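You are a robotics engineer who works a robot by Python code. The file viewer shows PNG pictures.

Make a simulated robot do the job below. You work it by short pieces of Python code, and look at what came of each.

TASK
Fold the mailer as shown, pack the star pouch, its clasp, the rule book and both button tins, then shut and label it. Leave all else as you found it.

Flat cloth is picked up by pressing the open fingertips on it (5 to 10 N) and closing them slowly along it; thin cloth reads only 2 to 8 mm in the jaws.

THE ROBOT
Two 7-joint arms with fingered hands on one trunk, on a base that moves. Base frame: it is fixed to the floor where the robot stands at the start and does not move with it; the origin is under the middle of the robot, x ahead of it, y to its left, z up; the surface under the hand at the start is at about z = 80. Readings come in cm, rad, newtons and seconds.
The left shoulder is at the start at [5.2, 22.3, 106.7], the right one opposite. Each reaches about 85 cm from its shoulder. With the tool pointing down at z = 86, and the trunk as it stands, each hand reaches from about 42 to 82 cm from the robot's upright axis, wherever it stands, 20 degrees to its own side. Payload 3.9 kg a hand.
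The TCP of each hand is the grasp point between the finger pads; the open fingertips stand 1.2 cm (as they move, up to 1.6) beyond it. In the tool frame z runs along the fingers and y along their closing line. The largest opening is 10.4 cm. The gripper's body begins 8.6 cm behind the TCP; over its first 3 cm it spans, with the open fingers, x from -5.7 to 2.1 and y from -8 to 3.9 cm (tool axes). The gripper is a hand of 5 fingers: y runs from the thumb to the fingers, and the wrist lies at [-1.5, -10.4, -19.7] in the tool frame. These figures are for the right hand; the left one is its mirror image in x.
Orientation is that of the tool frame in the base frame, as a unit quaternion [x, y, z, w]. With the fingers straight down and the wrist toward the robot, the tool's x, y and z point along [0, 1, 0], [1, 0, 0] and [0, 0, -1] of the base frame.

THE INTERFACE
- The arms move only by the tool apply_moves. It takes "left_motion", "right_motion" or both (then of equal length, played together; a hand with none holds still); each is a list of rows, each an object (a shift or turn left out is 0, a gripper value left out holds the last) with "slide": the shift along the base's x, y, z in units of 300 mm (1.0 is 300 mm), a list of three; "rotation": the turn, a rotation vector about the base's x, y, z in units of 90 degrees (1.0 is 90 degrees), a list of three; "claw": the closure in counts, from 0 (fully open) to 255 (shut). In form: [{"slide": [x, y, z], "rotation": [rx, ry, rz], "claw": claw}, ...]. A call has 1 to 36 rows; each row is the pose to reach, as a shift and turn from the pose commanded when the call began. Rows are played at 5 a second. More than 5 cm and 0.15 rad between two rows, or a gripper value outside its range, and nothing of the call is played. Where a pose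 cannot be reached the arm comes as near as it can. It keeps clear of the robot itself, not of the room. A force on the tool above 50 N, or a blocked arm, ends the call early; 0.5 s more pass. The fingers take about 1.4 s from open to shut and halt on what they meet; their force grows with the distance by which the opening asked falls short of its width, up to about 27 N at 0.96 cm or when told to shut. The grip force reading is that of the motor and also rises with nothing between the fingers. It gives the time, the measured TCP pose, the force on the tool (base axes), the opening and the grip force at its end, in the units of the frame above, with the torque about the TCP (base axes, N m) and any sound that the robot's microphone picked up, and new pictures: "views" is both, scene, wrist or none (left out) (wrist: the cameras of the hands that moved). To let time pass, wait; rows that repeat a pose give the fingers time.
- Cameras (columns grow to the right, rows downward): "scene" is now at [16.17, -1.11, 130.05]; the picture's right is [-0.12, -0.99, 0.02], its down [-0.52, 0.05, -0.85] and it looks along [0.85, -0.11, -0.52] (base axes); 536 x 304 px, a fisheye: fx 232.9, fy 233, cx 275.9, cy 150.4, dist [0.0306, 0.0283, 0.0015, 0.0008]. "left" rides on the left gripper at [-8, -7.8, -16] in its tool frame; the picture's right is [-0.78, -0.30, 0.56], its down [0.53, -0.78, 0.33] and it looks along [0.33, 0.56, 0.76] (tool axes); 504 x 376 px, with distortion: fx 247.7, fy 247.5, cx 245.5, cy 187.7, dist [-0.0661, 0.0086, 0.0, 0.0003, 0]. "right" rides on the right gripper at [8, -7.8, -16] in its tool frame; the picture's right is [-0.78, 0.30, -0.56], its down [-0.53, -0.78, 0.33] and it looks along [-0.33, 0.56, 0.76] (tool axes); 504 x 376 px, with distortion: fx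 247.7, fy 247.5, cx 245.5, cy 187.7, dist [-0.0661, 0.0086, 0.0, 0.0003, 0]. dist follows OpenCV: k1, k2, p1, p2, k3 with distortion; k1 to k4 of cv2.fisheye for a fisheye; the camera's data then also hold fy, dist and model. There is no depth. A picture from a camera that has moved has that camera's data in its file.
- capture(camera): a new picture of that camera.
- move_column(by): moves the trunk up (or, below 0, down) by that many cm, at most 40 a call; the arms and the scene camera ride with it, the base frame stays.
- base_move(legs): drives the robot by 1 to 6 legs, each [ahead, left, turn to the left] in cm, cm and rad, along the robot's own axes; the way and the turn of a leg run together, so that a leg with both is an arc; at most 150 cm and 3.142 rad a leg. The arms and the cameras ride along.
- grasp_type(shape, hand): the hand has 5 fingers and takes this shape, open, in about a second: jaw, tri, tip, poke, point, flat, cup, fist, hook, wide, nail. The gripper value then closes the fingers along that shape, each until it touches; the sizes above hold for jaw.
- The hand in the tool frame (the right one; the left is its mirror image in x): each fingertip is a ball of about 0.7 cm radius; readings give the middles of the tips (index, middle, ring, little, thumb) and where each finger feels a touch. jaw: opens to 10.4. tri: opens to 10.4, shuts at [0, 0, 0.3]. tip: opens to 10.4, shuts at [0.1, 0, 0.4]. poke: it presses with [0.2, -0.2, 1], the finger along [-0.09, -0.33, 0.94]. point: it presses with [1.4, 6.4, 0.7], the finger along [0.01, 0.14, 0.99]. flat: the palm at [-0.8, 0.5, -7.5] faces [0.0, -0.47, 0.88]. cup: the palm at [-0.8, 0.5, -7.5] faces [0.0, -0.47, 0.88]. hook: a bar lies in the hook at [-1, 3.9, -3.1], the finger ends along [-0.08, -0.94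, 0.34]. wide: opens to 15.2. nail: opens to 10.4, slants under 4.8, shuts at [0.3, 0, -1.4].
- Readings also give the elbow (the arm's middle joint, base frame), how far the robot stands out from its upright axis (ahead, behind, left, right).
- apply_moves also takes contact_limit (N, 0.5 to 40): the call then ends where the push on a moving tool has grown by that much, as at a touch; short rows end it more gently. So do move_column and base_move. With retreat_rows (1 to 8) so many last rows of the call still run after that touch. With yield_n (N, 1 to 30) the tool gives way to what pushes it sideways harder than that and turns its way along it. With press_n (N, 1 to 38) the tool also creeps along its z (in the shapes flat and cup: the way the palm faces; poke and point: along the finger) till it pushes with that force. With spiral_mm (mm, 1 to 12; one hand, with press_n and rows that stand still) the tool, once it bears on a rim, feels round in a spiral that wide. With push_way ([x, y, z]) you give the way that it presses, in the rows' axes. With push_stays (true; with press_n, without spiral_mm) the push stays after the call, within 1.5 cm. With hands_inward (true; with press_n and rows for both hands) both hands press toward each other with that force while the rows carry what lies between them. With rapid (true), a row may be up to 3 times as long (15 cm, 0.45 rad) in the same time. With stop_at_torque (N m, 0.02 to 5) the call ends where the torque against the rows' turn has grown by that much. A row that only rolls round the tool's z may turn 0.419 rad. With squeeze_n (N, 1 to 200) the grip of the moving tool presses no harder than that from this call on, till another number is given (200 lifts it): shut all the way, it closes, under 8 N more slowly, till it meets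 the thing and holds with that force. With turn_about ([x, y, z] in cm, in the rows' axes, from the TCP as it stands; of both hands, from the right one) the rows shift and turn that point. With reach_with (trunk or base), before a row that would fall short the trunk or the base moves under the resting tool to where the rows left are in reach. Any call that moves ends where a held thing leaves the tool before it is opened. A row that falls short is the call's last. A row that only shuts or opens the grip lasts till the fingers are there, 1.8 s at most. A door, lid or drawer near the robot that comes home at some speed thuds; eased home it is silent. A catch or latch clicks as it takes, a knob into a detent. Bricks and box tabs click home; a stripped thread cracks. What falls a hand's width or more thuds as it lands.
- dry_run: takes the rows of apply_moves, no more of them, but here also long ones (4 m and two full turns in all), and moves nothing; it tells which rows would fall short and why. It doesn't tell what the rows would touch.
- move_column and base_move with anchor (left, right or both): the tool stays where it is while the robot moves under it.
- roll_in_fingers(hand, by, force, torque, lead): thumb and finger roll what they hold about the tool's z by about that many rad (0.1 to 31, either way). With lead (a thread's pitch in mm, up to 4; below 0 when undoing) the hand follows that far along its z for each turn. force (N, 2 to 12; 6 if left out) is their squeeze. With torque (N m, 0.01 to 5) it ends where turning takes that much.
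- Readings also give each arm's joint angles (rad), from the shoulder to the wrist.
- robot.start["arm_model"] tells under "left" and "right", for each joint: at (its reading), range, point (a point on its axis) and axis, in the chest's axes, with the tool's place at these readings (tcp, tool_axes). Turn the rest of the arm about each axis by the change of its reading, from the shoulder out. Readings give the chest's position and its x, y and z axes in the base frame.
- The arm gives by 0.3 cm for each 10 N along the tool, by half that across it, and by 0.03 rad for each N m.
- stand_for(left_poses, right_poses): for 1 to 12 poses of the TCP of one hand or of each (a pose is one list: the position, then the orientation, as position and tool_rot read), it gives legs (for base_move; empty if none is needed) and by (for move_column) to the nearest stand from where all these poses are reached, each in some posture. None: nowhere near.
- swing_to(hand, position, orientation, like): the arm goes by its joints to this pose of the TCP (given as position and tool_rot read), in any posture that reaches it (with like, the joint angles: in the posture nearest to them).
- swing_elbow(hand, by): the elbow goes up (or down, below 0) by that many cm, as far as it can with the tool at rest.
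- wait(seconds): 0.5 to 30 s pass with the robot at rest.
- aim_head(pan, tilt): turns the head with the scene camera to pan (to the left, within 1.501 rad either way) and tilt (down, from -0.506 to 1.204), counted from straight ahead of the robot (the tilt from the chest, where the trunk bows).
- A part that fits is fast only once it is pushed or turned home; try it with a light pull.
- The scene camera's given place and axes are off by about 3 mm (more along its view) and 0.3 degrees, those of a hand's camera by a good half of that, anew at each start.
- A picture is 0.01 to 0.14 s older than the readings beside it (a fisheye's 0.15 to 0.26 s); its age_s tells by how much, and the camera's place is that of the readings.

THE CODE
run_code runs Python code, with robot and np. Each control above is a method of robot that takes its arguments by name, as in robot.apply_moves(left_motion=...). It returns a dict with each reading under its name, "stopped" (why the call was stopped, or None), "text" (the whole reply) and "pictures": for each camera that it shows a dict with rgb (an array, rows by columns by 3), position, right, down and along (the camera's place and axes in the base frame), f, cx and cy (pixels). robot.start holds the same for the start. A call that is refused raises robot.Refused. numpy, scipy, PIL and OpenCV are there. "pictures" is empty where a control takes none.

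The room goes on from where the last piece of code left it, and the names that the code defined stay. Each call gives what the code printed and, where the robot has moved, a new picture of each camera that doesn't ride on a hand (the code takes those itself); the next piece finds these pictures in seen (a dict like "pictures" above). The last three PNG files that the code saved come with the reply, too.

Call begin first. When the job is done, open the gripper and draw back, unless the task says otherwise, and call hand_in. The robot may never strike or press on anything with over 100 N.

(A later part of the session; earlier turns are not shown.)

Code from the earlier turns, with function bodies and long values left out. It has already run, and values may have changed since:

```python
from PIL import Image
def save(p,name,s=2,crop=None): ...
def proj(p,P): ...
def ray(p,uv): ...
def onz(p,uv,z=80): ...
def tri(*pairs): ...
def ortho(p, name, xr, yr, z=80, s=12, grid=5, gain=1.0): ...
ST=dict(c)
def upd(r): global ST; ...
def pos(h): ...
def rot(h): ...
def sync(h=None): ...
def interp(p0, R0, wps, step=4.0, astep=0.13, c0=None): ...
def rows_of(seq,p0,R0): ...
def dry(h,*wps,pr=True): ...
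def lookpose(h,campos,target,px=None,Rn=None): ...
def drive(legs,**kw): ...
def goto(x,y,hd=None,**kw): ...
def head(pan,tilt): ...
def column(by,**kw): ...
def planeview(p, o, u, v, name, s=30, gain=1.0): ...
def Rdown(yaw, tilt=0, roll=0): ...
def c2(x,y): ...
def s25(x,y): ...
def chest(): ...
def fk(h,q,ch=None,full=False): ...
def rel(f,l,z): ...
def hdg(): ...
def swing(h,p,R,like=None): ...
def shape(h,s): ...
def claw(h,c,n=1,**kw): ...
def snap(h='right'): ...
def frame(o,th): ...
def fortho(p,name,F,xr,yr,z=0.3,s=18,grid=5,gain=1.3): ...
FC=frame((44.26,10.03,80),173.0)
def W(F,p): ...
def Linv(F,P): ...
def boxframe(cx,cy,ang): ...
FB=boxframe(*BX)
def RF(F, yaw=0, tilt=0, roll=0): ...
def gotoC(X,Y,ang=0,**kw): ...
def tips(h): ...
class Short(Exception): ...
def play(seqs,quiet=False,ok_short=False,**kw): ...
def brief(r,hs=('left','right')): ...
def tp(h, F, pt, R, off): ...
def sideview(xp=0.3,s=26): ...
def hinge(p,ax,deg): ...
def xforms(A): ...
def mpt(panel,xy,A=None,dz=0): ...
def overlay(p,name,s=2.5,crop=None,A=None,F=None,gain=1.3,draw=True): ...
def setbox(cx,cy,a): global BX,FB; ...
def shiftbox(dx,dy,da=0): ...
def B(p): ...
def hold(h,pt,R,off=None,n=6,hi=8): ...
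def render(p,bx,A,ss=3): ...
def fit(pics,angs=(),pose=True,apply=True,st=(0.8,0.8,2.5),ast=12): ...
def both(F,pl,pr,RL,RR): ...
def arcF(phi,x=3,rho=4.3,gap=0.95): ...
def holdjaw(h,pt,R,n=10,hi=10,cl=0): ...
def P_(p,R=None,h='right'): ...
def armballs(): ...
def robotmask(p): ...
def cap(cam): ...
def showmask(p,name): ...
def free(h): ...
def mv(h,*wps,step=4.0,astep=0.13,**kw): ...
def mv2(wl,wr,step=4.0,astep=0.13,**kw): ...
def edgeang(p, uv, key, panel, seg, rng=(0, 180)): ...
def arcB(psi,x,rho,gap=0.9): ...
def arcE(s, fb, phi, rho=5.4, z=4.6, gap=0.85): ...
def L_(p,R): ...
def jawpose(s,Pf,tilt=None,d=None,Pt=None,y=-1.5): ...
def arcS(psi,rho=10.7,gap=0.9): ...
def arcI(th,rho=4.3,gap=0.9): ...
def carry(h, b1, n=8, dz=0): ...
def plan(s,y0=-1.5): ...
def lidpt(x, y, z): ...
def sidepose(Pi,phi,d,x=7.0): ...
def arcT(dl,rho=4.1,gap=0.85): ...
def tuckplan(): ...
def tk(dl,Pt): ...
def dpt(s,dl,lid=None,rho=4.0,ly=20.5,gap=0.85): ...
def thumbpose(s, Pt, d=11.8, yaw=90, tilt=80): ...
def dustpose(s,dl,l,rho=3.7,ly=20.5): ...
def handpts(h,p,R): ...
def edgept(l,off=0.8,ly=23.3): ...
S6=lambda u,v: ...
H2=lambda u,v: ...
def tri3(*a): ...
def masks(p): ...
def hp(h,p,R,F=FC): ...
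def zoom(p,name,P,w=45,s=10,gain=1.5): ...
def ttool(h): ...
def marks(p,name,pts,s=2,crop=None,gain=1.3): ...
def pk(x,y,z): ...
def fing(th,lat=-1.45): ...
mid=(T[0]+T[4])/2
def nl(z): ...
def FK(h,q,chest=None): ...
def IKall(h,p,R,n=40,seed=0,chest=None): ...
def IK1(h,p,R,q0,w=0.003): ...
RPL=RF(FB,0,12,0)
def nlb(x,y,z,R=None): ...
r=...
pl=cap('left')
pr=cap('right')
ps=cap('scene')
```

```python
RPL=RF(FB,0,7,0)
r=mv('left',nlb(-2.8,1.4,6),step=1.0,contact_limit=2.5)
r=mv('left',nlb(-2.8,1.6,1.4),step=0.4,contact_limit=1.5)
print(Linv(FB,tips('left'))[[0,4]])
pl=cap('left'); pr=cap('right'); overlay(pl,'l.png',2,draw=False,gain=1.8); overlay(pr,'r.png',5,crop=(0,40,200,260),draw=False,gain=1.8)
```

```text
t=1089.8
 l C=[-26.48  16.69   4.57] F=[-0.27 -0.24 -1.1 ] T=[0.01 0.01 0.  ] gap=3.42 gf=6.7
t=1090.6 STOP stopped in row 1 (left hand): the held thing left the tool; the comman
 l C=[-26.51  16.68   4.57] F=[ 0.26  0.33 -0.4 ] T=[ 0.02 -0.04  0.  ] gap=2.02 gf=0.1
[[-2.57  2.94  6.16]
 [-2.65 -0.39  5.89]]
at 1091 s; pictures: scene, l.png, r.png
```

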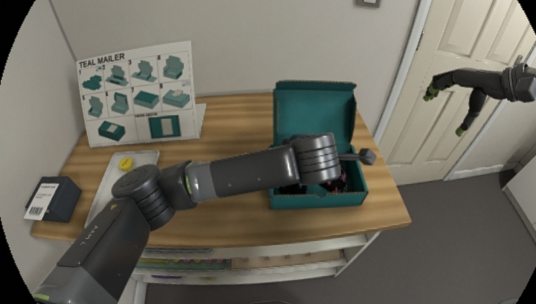

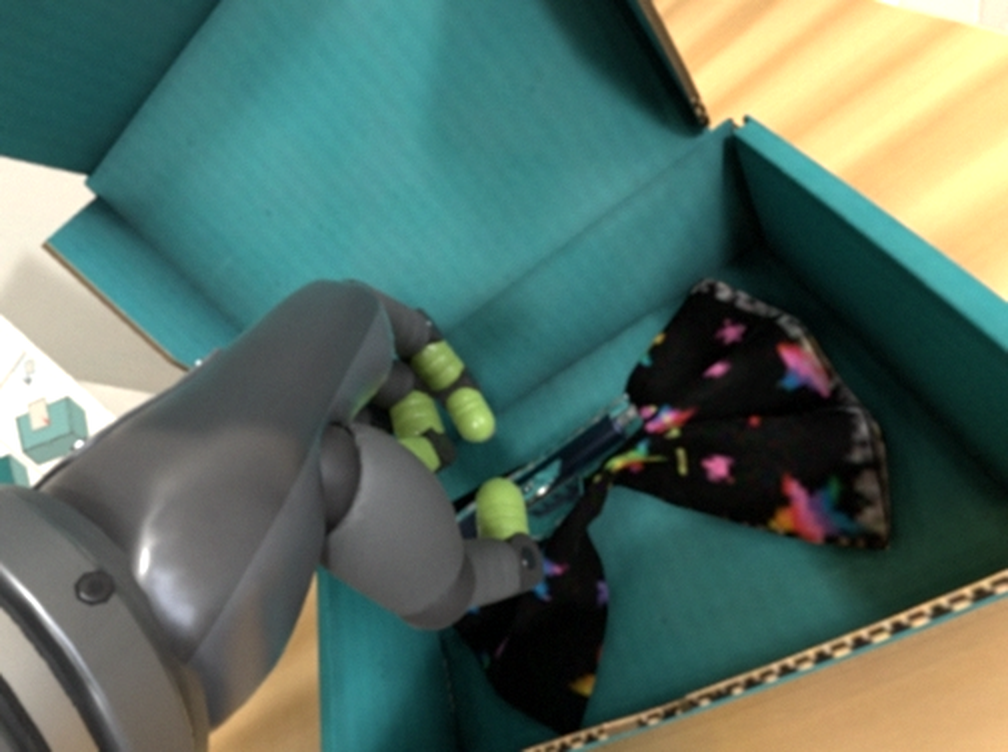

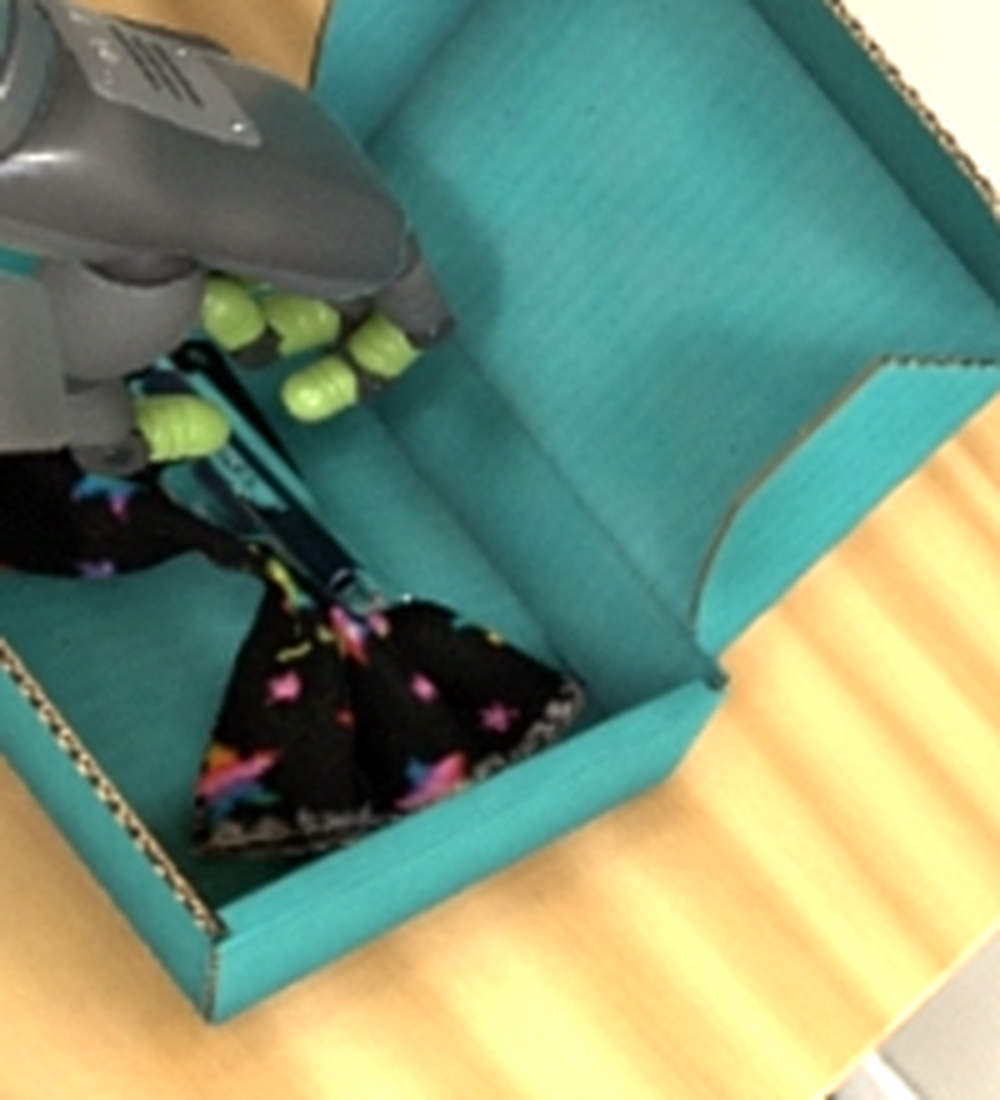

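```python
sync('left')
r=mv('left',nlb(-2.8,0,13),step=2,quiet=True,squeeze_n=200)
shape('left','jaw')
r=mv('left',(None,None,110,3),quiet=True)
def lookbox():
    p,R=lookpose('left',W(FB,(1,-6,31)),W(FB,(0,0,0)),Rn=RF(FB,-50,20,0))
    r=mv('left',(p,R),quiet=True); pl=cap('left')
    fortho(pl,'o.png',FB,(-14,14),(-10,10),1.5,36,2,gain=2.2); return pl
pl=lookbox(); print(ST['left_joint angles'])
```

```text
left jaw [[-0.37, 5.18, 0.46], [1.09, 5.49, 0.32], [2.85, 5.02, 0.11], [4.23, 4.6, -1.42], [0.0, -5.46, 0.27]] 9.54 [68.84, -8.39, 91.66] None
[1.782, -0.058, -1.401, 1.223, 1.363, -1.677, 0.365]
at 1097 s; pictures: scene, o.png
```

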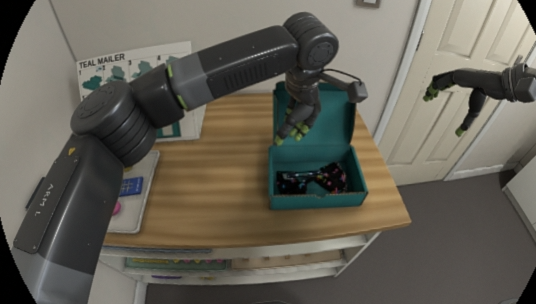

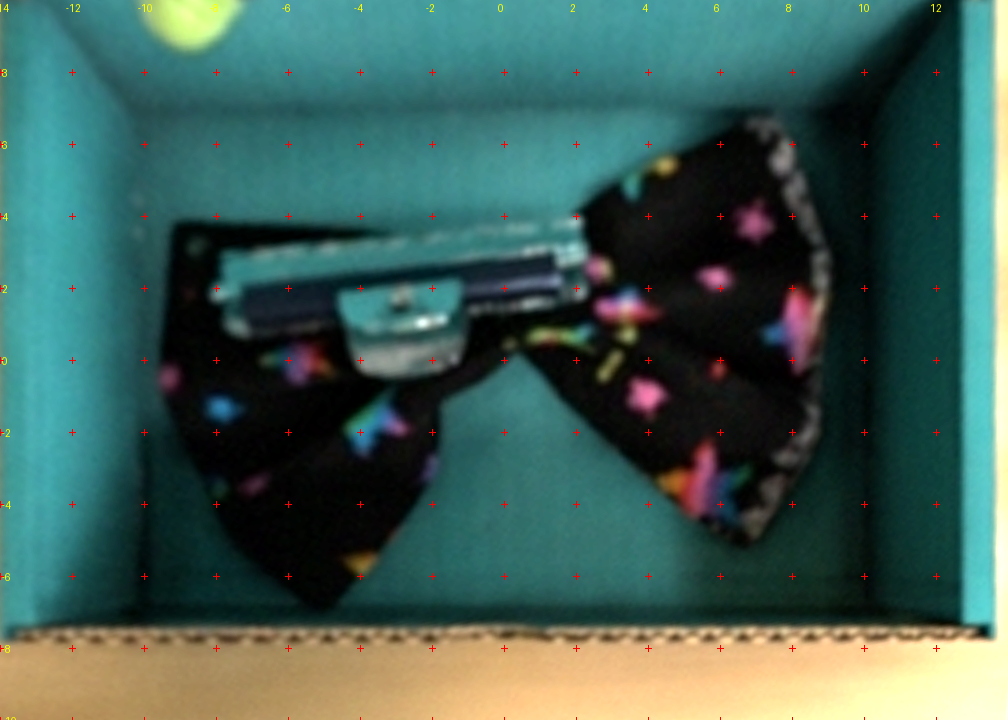

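```python
r=mv('left',(W(FC,(-50,12,20)),RF(FC,-20,5,0)),(W(FC,(-78,19,12)),RF(FC,0,15,0)),quiet=True)
shape('left','tri'); r=mv('left',(None,None,60,3),quiet=True)
pa1=cap('left')
r=mv('left',(W(FC,(-86,24,14)),RF(FC,-15,-8,0)),quiet=True)
pb1=cap('left'); print(ST['left_joint angles'],Linv(FC,ST['left_elbow']))
overlay(pa1,'a.png',2,draw=False); overlay(pb1,'b.png',2,draw=False)
fortho(pb1,'o.png',FC,(-88,-66),(2,32),1.0,36,1)
```

```text
left tri [[-0.91, 5.83, 0.33], [0.92, 5.93, 0.43], [2.58, -0.8, -5.14], [3.68, -0.91, -5.71], [-0.03, -5.92, 0.17]] 9.77 [119.6, -18.11, 92.15] None
[1.55, 1.121, -1.141, 1.253, 1.499, -1.34, -0.168] [-90.24 -12.01  27.31]
at 1105 s; pictures: scene, a.png, b.png, o.png
```

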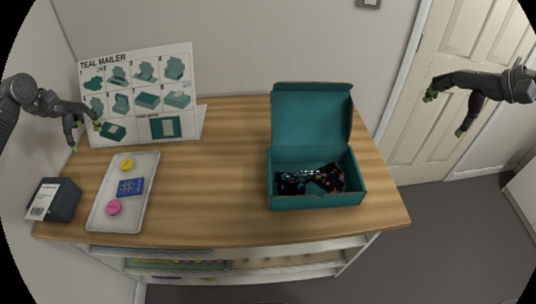

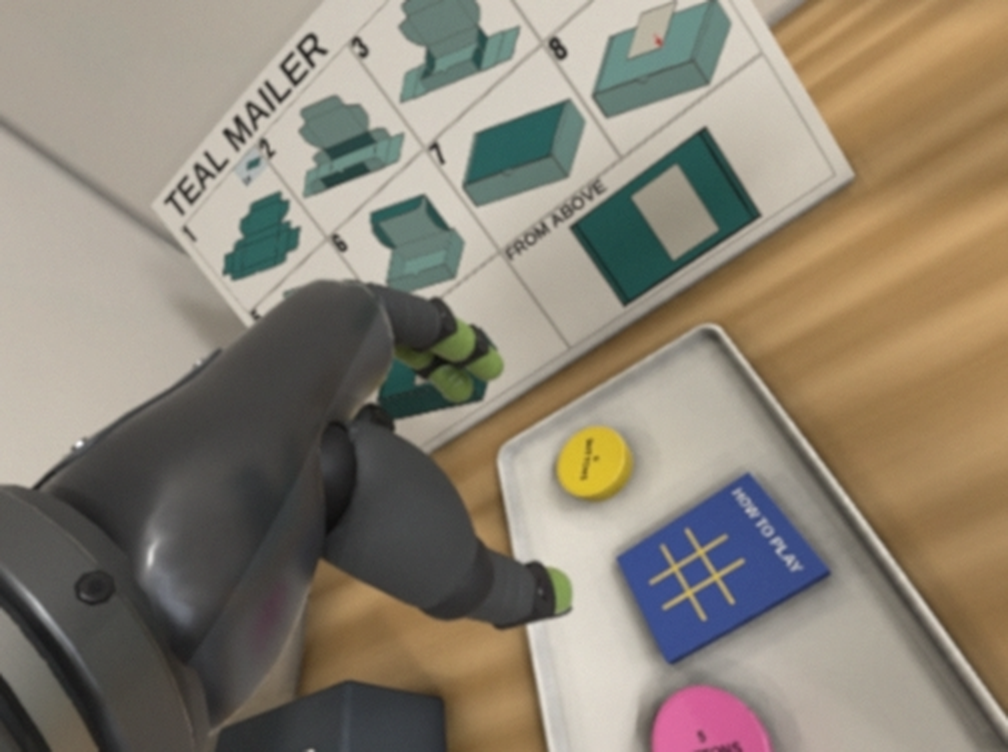

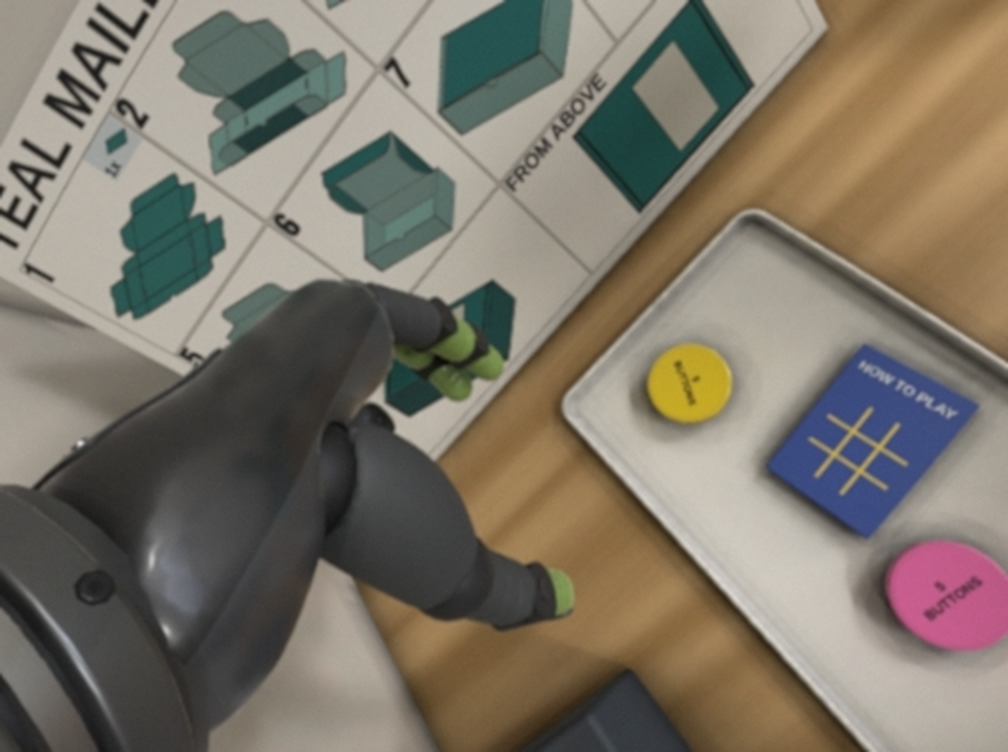

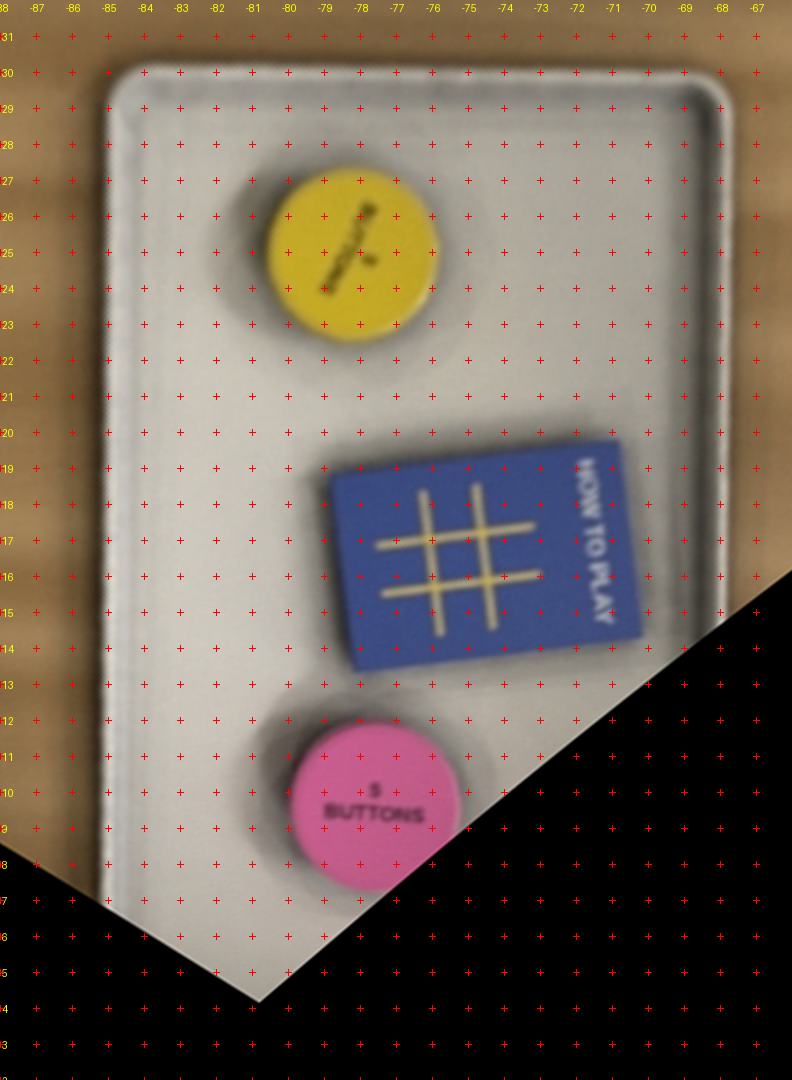

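```python
for nm,(a,b) in dict(b1=((617,558),(768,466)),b2=((748,473),(865,345)),b3=((829,570),(978,404)),b4=((670,659),(866,535)),Y=((593,461),(689,382)),Y5=((596,459),(696,381)),P5=((702,735),(940,587)),g=((686,530),(840,413))).items():
    x,e=tri((pa1,(a[0]/2-.25,a[1]/2-.25)),(pb1,(b[0]/2-.25,b[1]/2-.25))); print(nm,Linv(FC,x),e)
ims=[fortho(p,None,FC,(-84,-68),(6,30),z,30,1) for z in (1.1,1.9) for p in (pa1,pb1)]
Image.fromarray(np.hstack([(ims[0]//2+ims[1]//2),(ims[2]//2+ims[3]//2)])).save('o.png')
```

```text
b1 [-78.75  18.69   1.19] [0.02, 0.02]
b2 [-70.89  19.68   1.18] [0.01, 0.01]
b3 [-70.11  14.33   0.88] [0.04, 0.04]
b4 [-78.05  13.42   0.77] [0.01, 0.01]
Y [-78.16  24.82   1.28] [0.03, 0.03]
Y5 [-77.84  24.49   1.69] [0.02, 0.02]
P5 [-77.62  10.18   1.63] [0.03, 0.03]
g [-74.59  18.08   2.14] [0.1, 0.1]
at 1105 s; pictures: o.png
```

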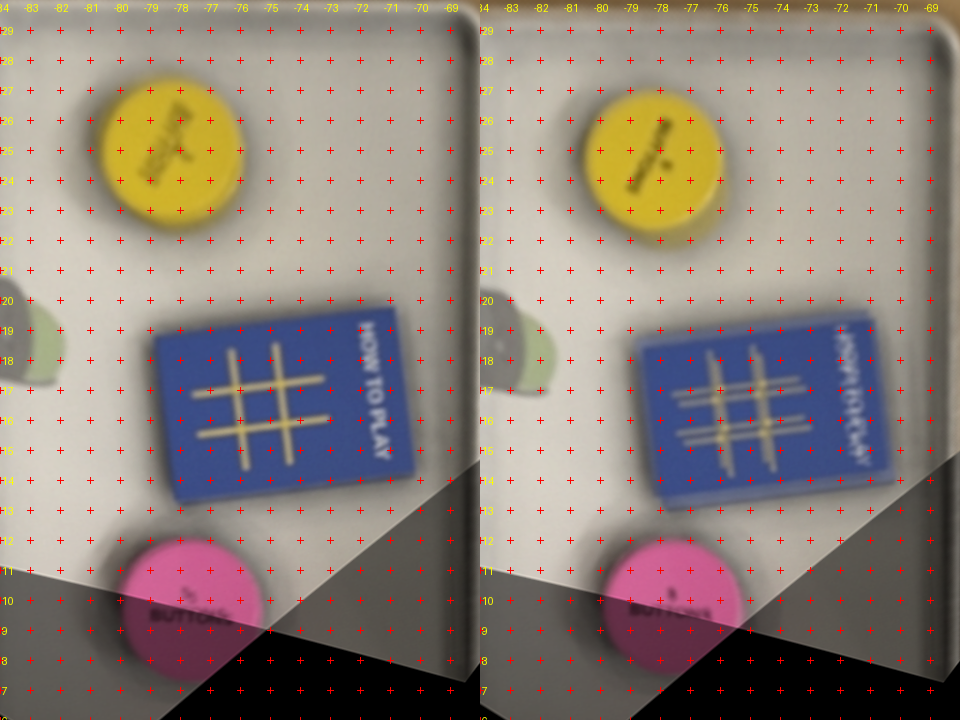

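```python
RB=RF(FC,6.8,0,0); cb=np.array([-74.4,16.55])
r=mv('left',(W(FC,(*cb,9)),RB,85),(W(FC,(*cb,3)),RB),step=2.5,quiet=True)
r=mv('left',(W(FC,(*cb,0.9)),RB),step=0.25,contact_limit=2)
print(Linv(FC,tips('left'))[[0,1,4]])
sync('left')
r=mv('left',*[(None,None,c_,1) for c_ in (93,101,109,117,125,133)],(None,None,160,5),squeeze_n=8)
print(Linv(FC,tips('left'))[[0,1,4]])
pl=cap('left'); marks(pl,'l0.png',[],s=4,crop=(150,110,400,376))
sync('left'); p0=pos('left')
try: r=mv('left',(p0+[0,0,2.0],None),(None,None,None,5),step=0.5)
except Short: pass
pl=cap('left'); marks(pl,'l.png',[],s=4,crop=(150,110,400,376))
```

```text
t=1108.9 STOP stopped in row 5 (left hand): the force on the tool changed by as much
 l C=[-74.31  16.68   2.43] F=[0.71 0.79 0.6 ] T=[0.05 0.01 0.01] gap=7.23 gf=0.1
[[-74.02  20.79   2.06]
 [-75.56  20.72   1.94]
 [-73.89  12.48   1.99]]
t=1112.8
 l C=[-74.34  16.62   2.46] F=[-0.76 -0.4   0.6 ] T=[0.03 0.   0.  ] gap=3.93 gf=0.1
  # left_mean force: [0.16, -0.04, 0.84]
  # left_touch: [[-1.37, 2.79, 1.25], -, -, -, -]
  # right_mean force: [0.06, 0.0, 0.13]
[[-73.76  19.43   2.06]
 [-75.53  19.22   2.04]
 [-74.06  13.89   2.21]]
t=1114.7
 l C=[-74.26  16.44   4.29] F=[ 0.09  0.11 -0.3 ] T=[ 0.01 -0.01  0.02] gap=3.93 gf=0.0
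  # left_mean force: [0.03, -0.05, -0.08]
  # right_mean force: [0.03, 0.09, 0.16]
at 1115 s; pictures: scene, l0.png, l.png
```

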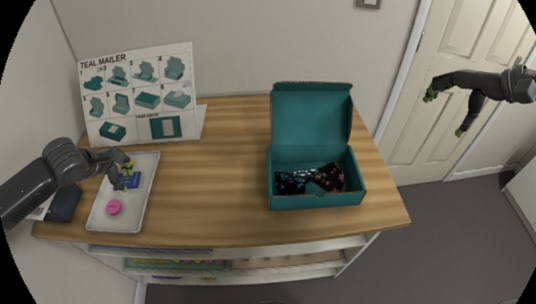

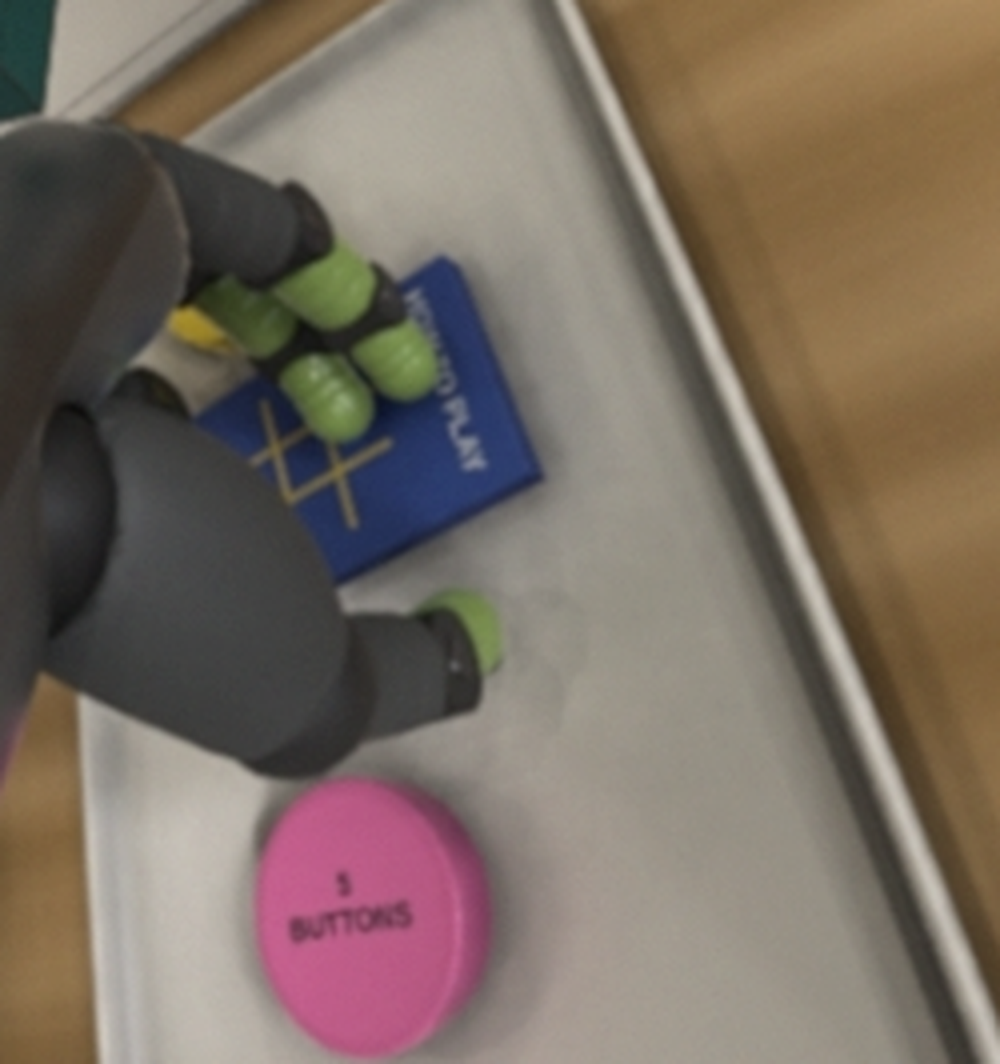

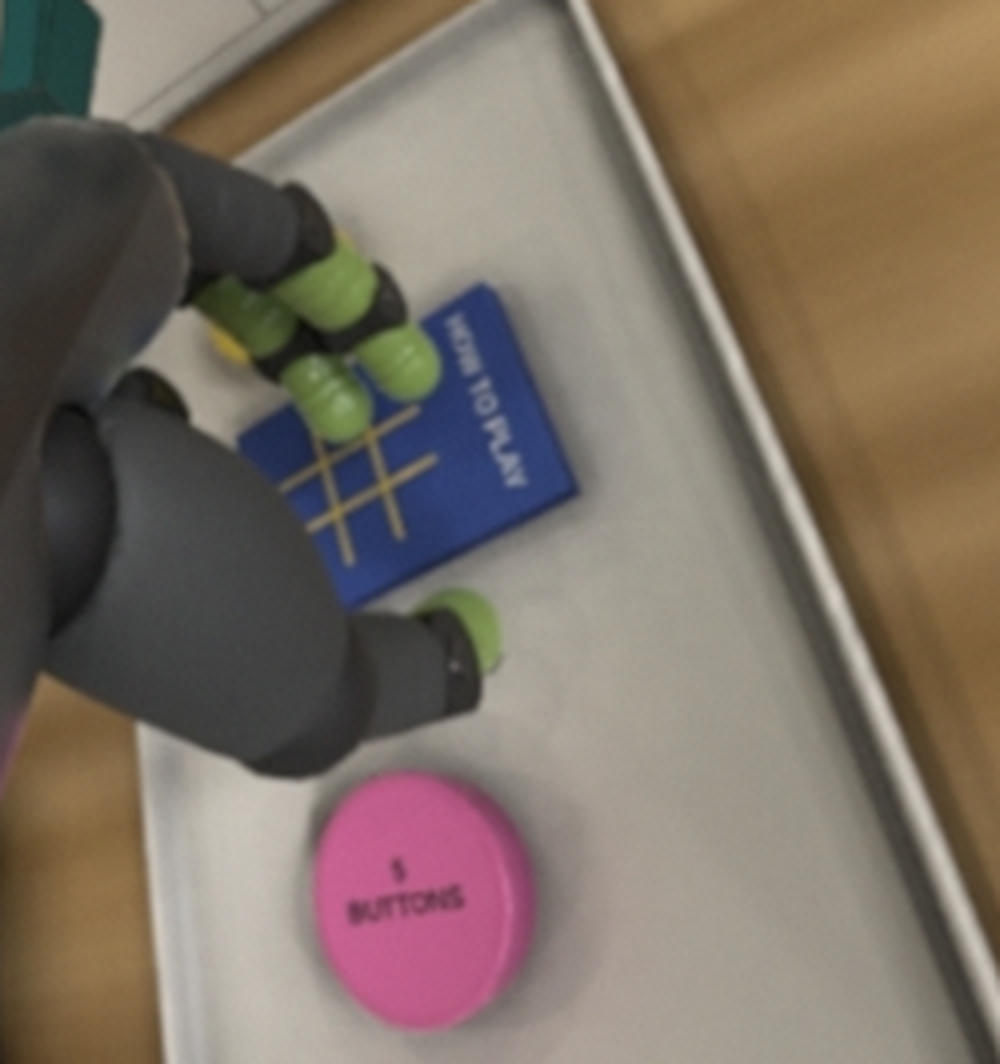

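```python
fortho(pl,'o0.png',FC,(-88,-66),(2,32),1.1,30,1)
r=mv('left',(W(FC,(-80,21,10)),RF(FC,-5,0,0),85),step=2,quiet=True,squeeze_n=200)
pl=cap('left'); fortho(pl,'o.png',FC,(-88,-66),(2,32),1.1,30,1); overlay(pl,'l.png',2,draw=False)
```

```text
at 1116 s; pictures: scene, o0.png, o.png, l.png
```

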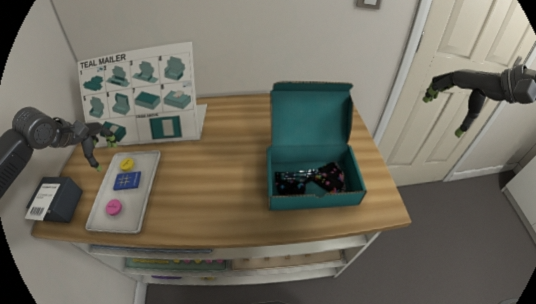

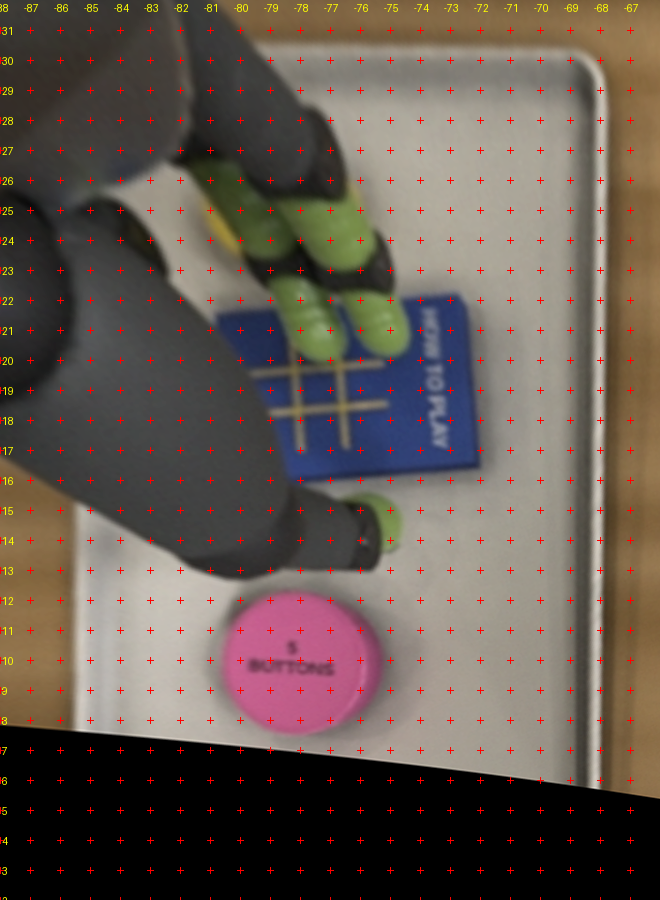

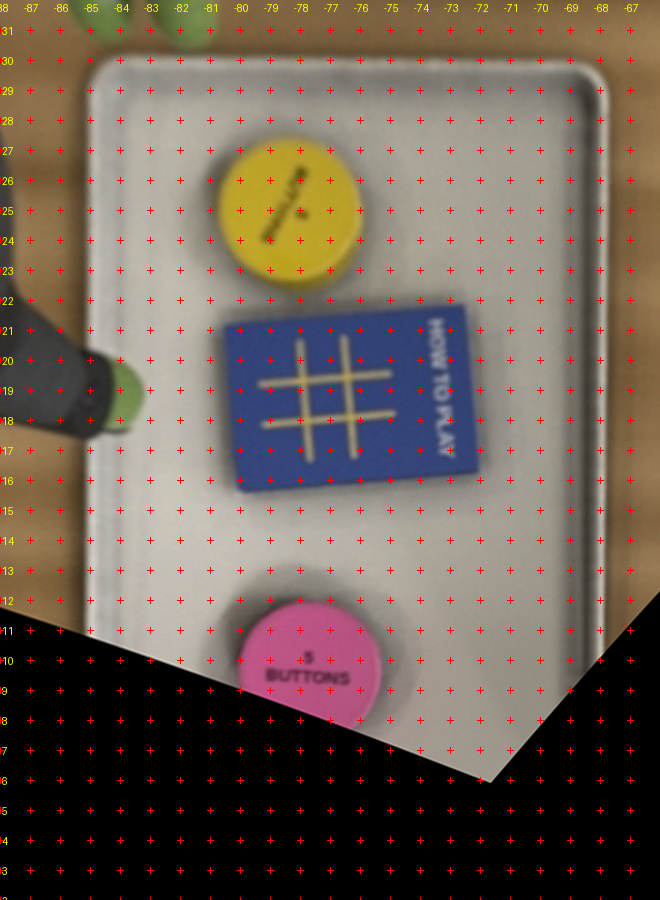

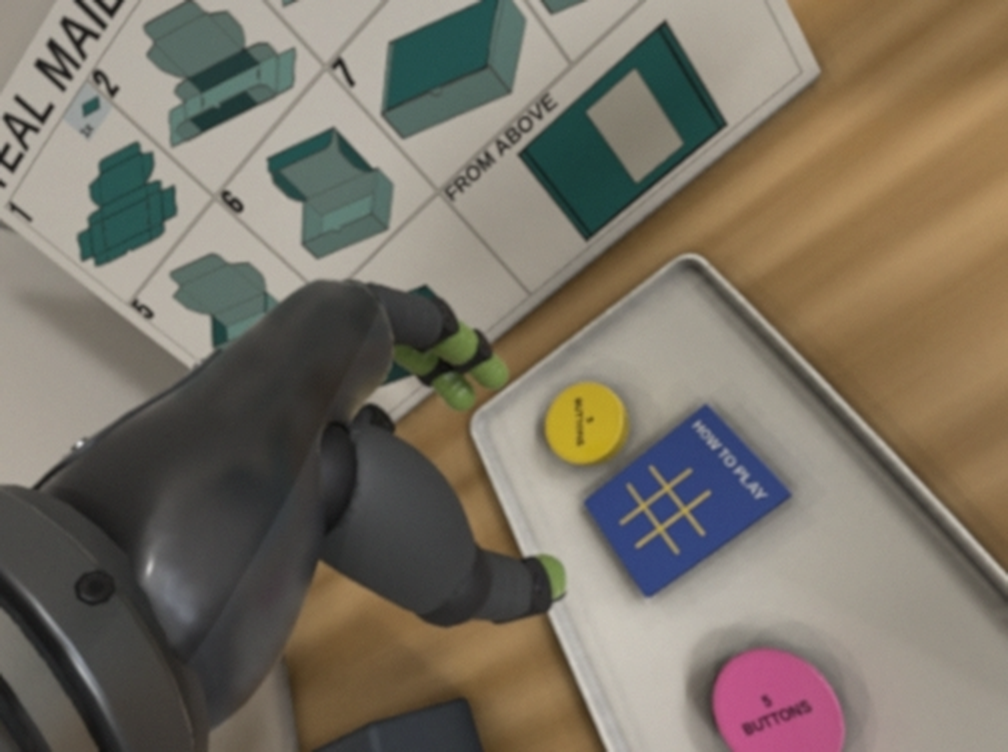

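```python
RB=RF(FC,-85.5,0,0); cb=np.array([-76.3,18.65])
dry('left',(W(FC,(*cb,9)),RB),(W(FC,(*cb,1.2)),RB))
r=mv('left',(W(FC,(*cb,10)),RB,22),step=2,astep=0.1,quiet=True)
r=mv('left',(W(FC,(*cb,4)),RB),step=1,contact_limit=3)
print(Linv(FC,tips('left'))[[0,1,4]],ST['left_joint angles'])
pl=cap('left'); fortho(pl,'o.png',FC,(-88,-66),(6,32),1.1,36,1)
```

```text
left 4 rows: every row is in reach
left fingertips at the last pose, as now bent (base frame): [[113.6, -16.7, 80.8], [113.5, -18.5, 80.8], [118.4, -20.4, 86.7], [118.4, -21.5, 87.4], [122.0, -18.0, 80.9]]
t=1123.0
 l C=[-76.32  18.73   4.02] F=[-0.27  0.57  0.  ] T=[-0.02 -0.03  0.  ] gap=9.51 gf=0.0
[[-70.8   18.24   3.6 ]
 [-70.91  20.06   3.6 ]
 [-81.85  18.28   3.74]] [1.319, 1.052, -1.143, 1.232, 1.995, -1.47, -1.377]
at 1123 s; pictures: scene, o.png
```

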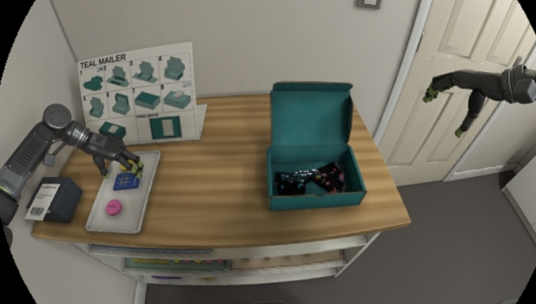

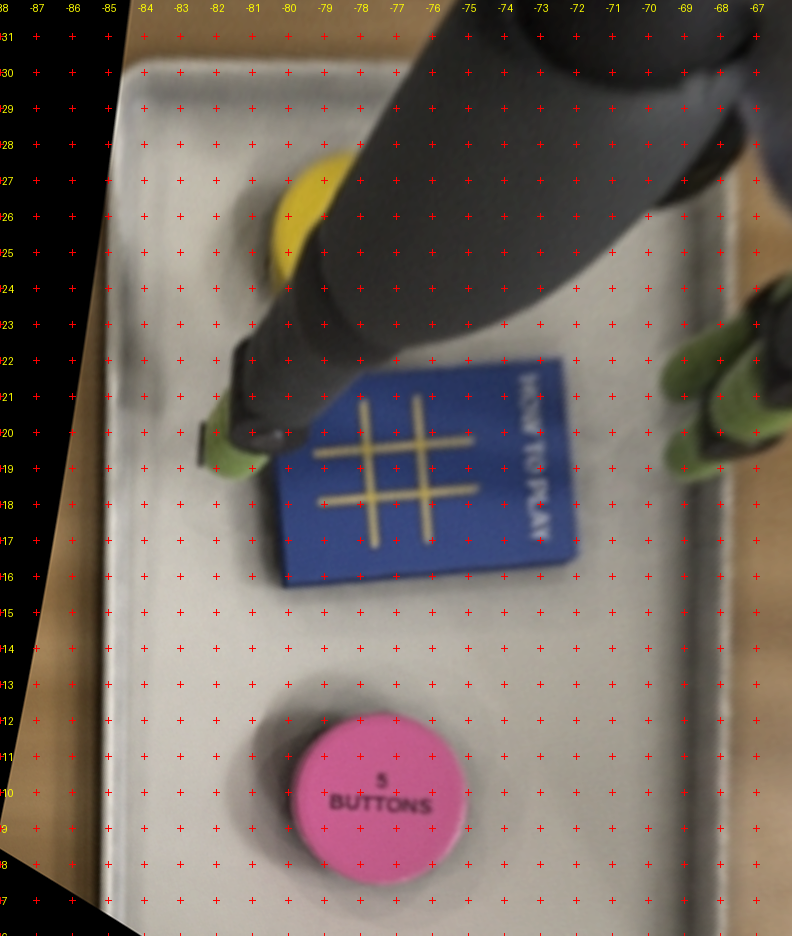

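```python
cb=np.array([-76.25,18.75])
r=mv('left',(W(FC,(*cb,0.9)),RB),step=0.25,contact_limit=2.5)
T=Linv(FC,tips('left'))[[0,1,4]]; print(T)
if T[:,2].max()<1.45:
    sync('left')
    r=mv('left',*[(None,None,c_,1) for c_ in (30,38,46,54,62,70,78)],(None,None,100,5),squeeze_n=8)
    print(Linv(FC,tips('left'))[[0,1,4]])
    sync('left'); p0=pos('left')
    try: r=mv('left',(p0+[0,0,2.0],None),(None,None,None,8),step=0.5)
    except Short: pass
pl=cap('left'); marks(pl,'l.png',[],s=4,crop=(150,110,400,376))
```

```text
t=1126.0 STOP stopped in row 12 (left hand): the force on the tool changed by as muc
 l C=[-76.27  18.75   1.49] F=[-0.05 -0.41  1.  ] T=[ 0.07 -0.09  0.01] gap=9.55 gf=0.1
  # left_touch: [-, [1.06, 5.74, 1.18], -, -, -]
[[-70.75  18.25   1.08]
 [-70.86  20.07   1.07]
 [-81.81  18.32   1.2 ]]
t=1129.0
 l C=[-76.29  18.77   1.45] F=[0.21 0.73 1.5 ] T=[ 0.01 -0.02 -0.01] gap=7.86 gf=7.7
  # left_mean force: [-0.08, -0.09, 1.6]
  # left_touch: [[-0.93, 4.11, 0.42], [1.02, 4.3, 0.61], -, -, [-0.05, -3.88, 0.45]]
  # right_mean force: [0.02, -0.06, 0.0]
[[-71.64  18.26   1.  ]
 [-71.68  20.01   1.09]
 [-80.65  18.44   1.01]]
t=1131.5
 l C=[-76.25  18.73   3.51] F=[ 0.27  0.24 -0.5 ] T=[-0.01  0.01  0.03] gap=7.76 gf=8.5
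  # left_mean force: [-0.13, -0.09, -0.15]
  # left_touch: [[-0.93, 4.14, 0.43], [0.9, 4.07, 0.41], -, -, [0.01, -3.82, 0.34]]
  # right_mean force: [-0.11, 0.01, -0.09]
at 1132 s; pictures: scene, l.png
```

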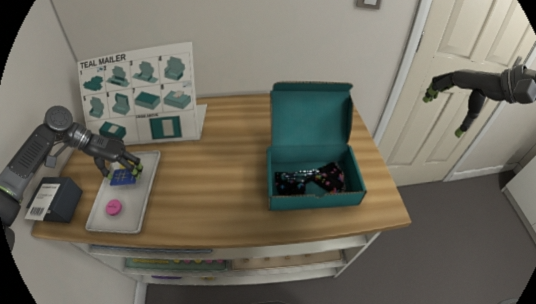

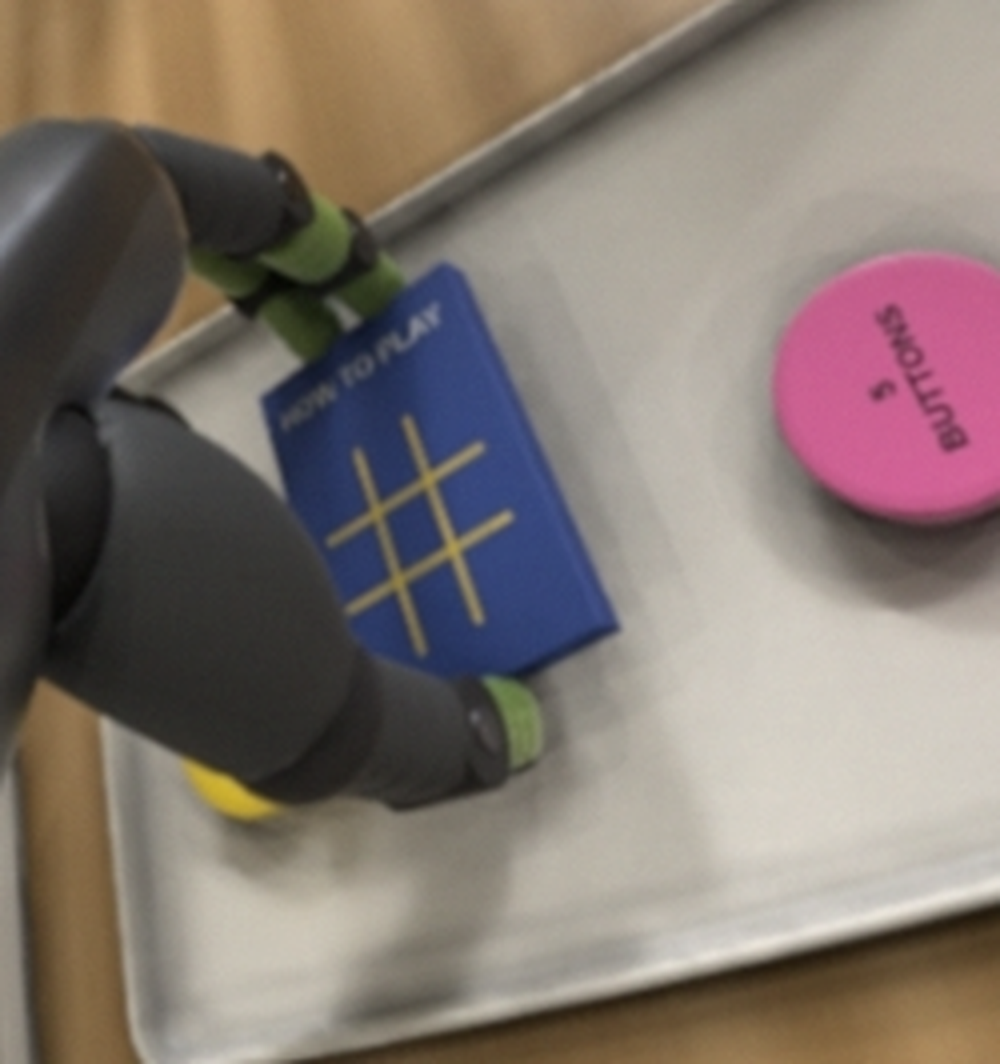

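```python
RPL=RF(FB,-90,0,0)
path=[(W(FC,(-76,18,5.5)),RB),(W(FB,(-22,-2,6)),RPL),(W(FB,(-20,-2.5,10)),RPL),(W(FB,(2.2,-3.1,10)),RPL)]
dry('left',*path,(W(FB,(2.2,-3.1,1.8)),RPL))
r=mv('left',*path,step=1.8)
pl=cap('left'); pr=cap('right'); ps=cap('scene'); fit([pl,pr,ps],['lid'],pose=True,st=(0.3,0.3,1),ast=3)
overlay(pl,'l.png',2,gain=1.6)
```

```text
left 10 rows: every row is in reach
left fingertips at the last pose, as now bent (base frame): [[60.2, -2.3, 81.5], [59.7, -4.1, 81.5], [64.5, -6.7, 88.5], [64.2, -7.9, 89.0], [68.8, -5.0, 81.6]]
t=1139.0
 l C=[-21.89  11.7    9.97] F=[ 0.22 -0.17  0.2 ] T=[ 0.02  0.   -0.03] gap=7.8 gf=8.1
  # left_touch: [[-0.82, 4.03, 0.39], [0.89, 4.12, 0.42], -, -, [0.01, -3.97, 0.29]]
fit [-24.75  15.01  -2.55] {'lid': np.float64(-22.6)} cost 5340 -> 1734
at 1139 s; pictures: scene, l.png
```

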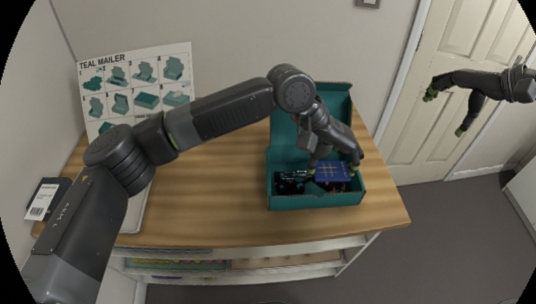

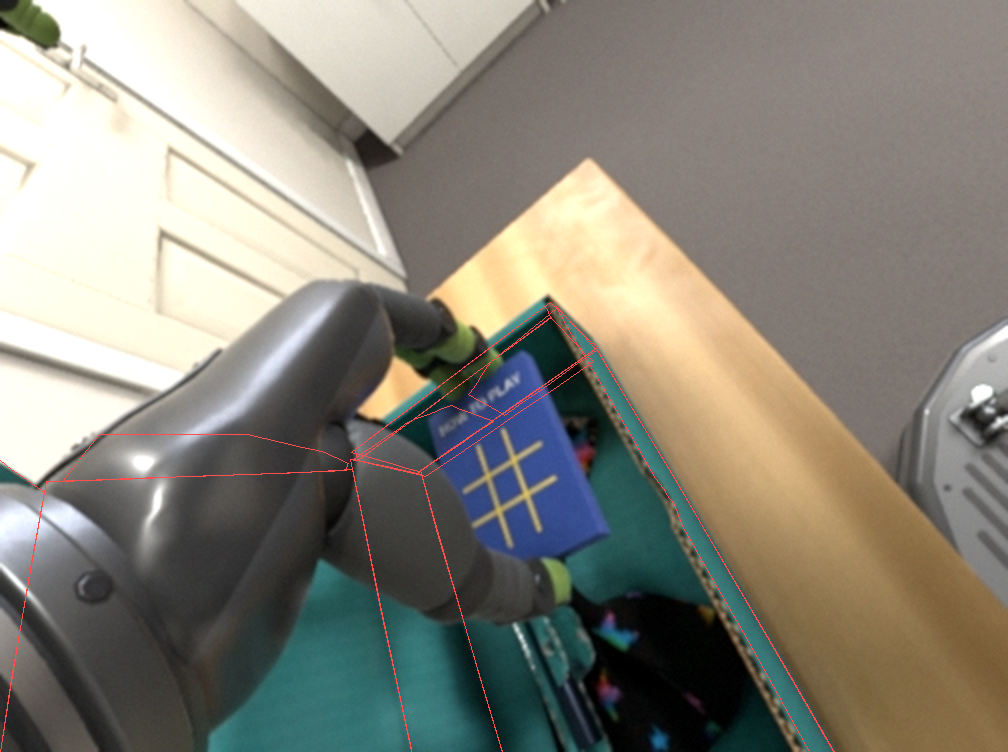

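```python
overlay(pr,'r.png',4,crop=(0,0,250,270)); overlay(ps,'s.png',crop='auto'); print(Linv(FB,pos('left')))
```

```text
[ 3.01 -3.18  9.97]
at 1139 s; pictures: r.png, s.png
```

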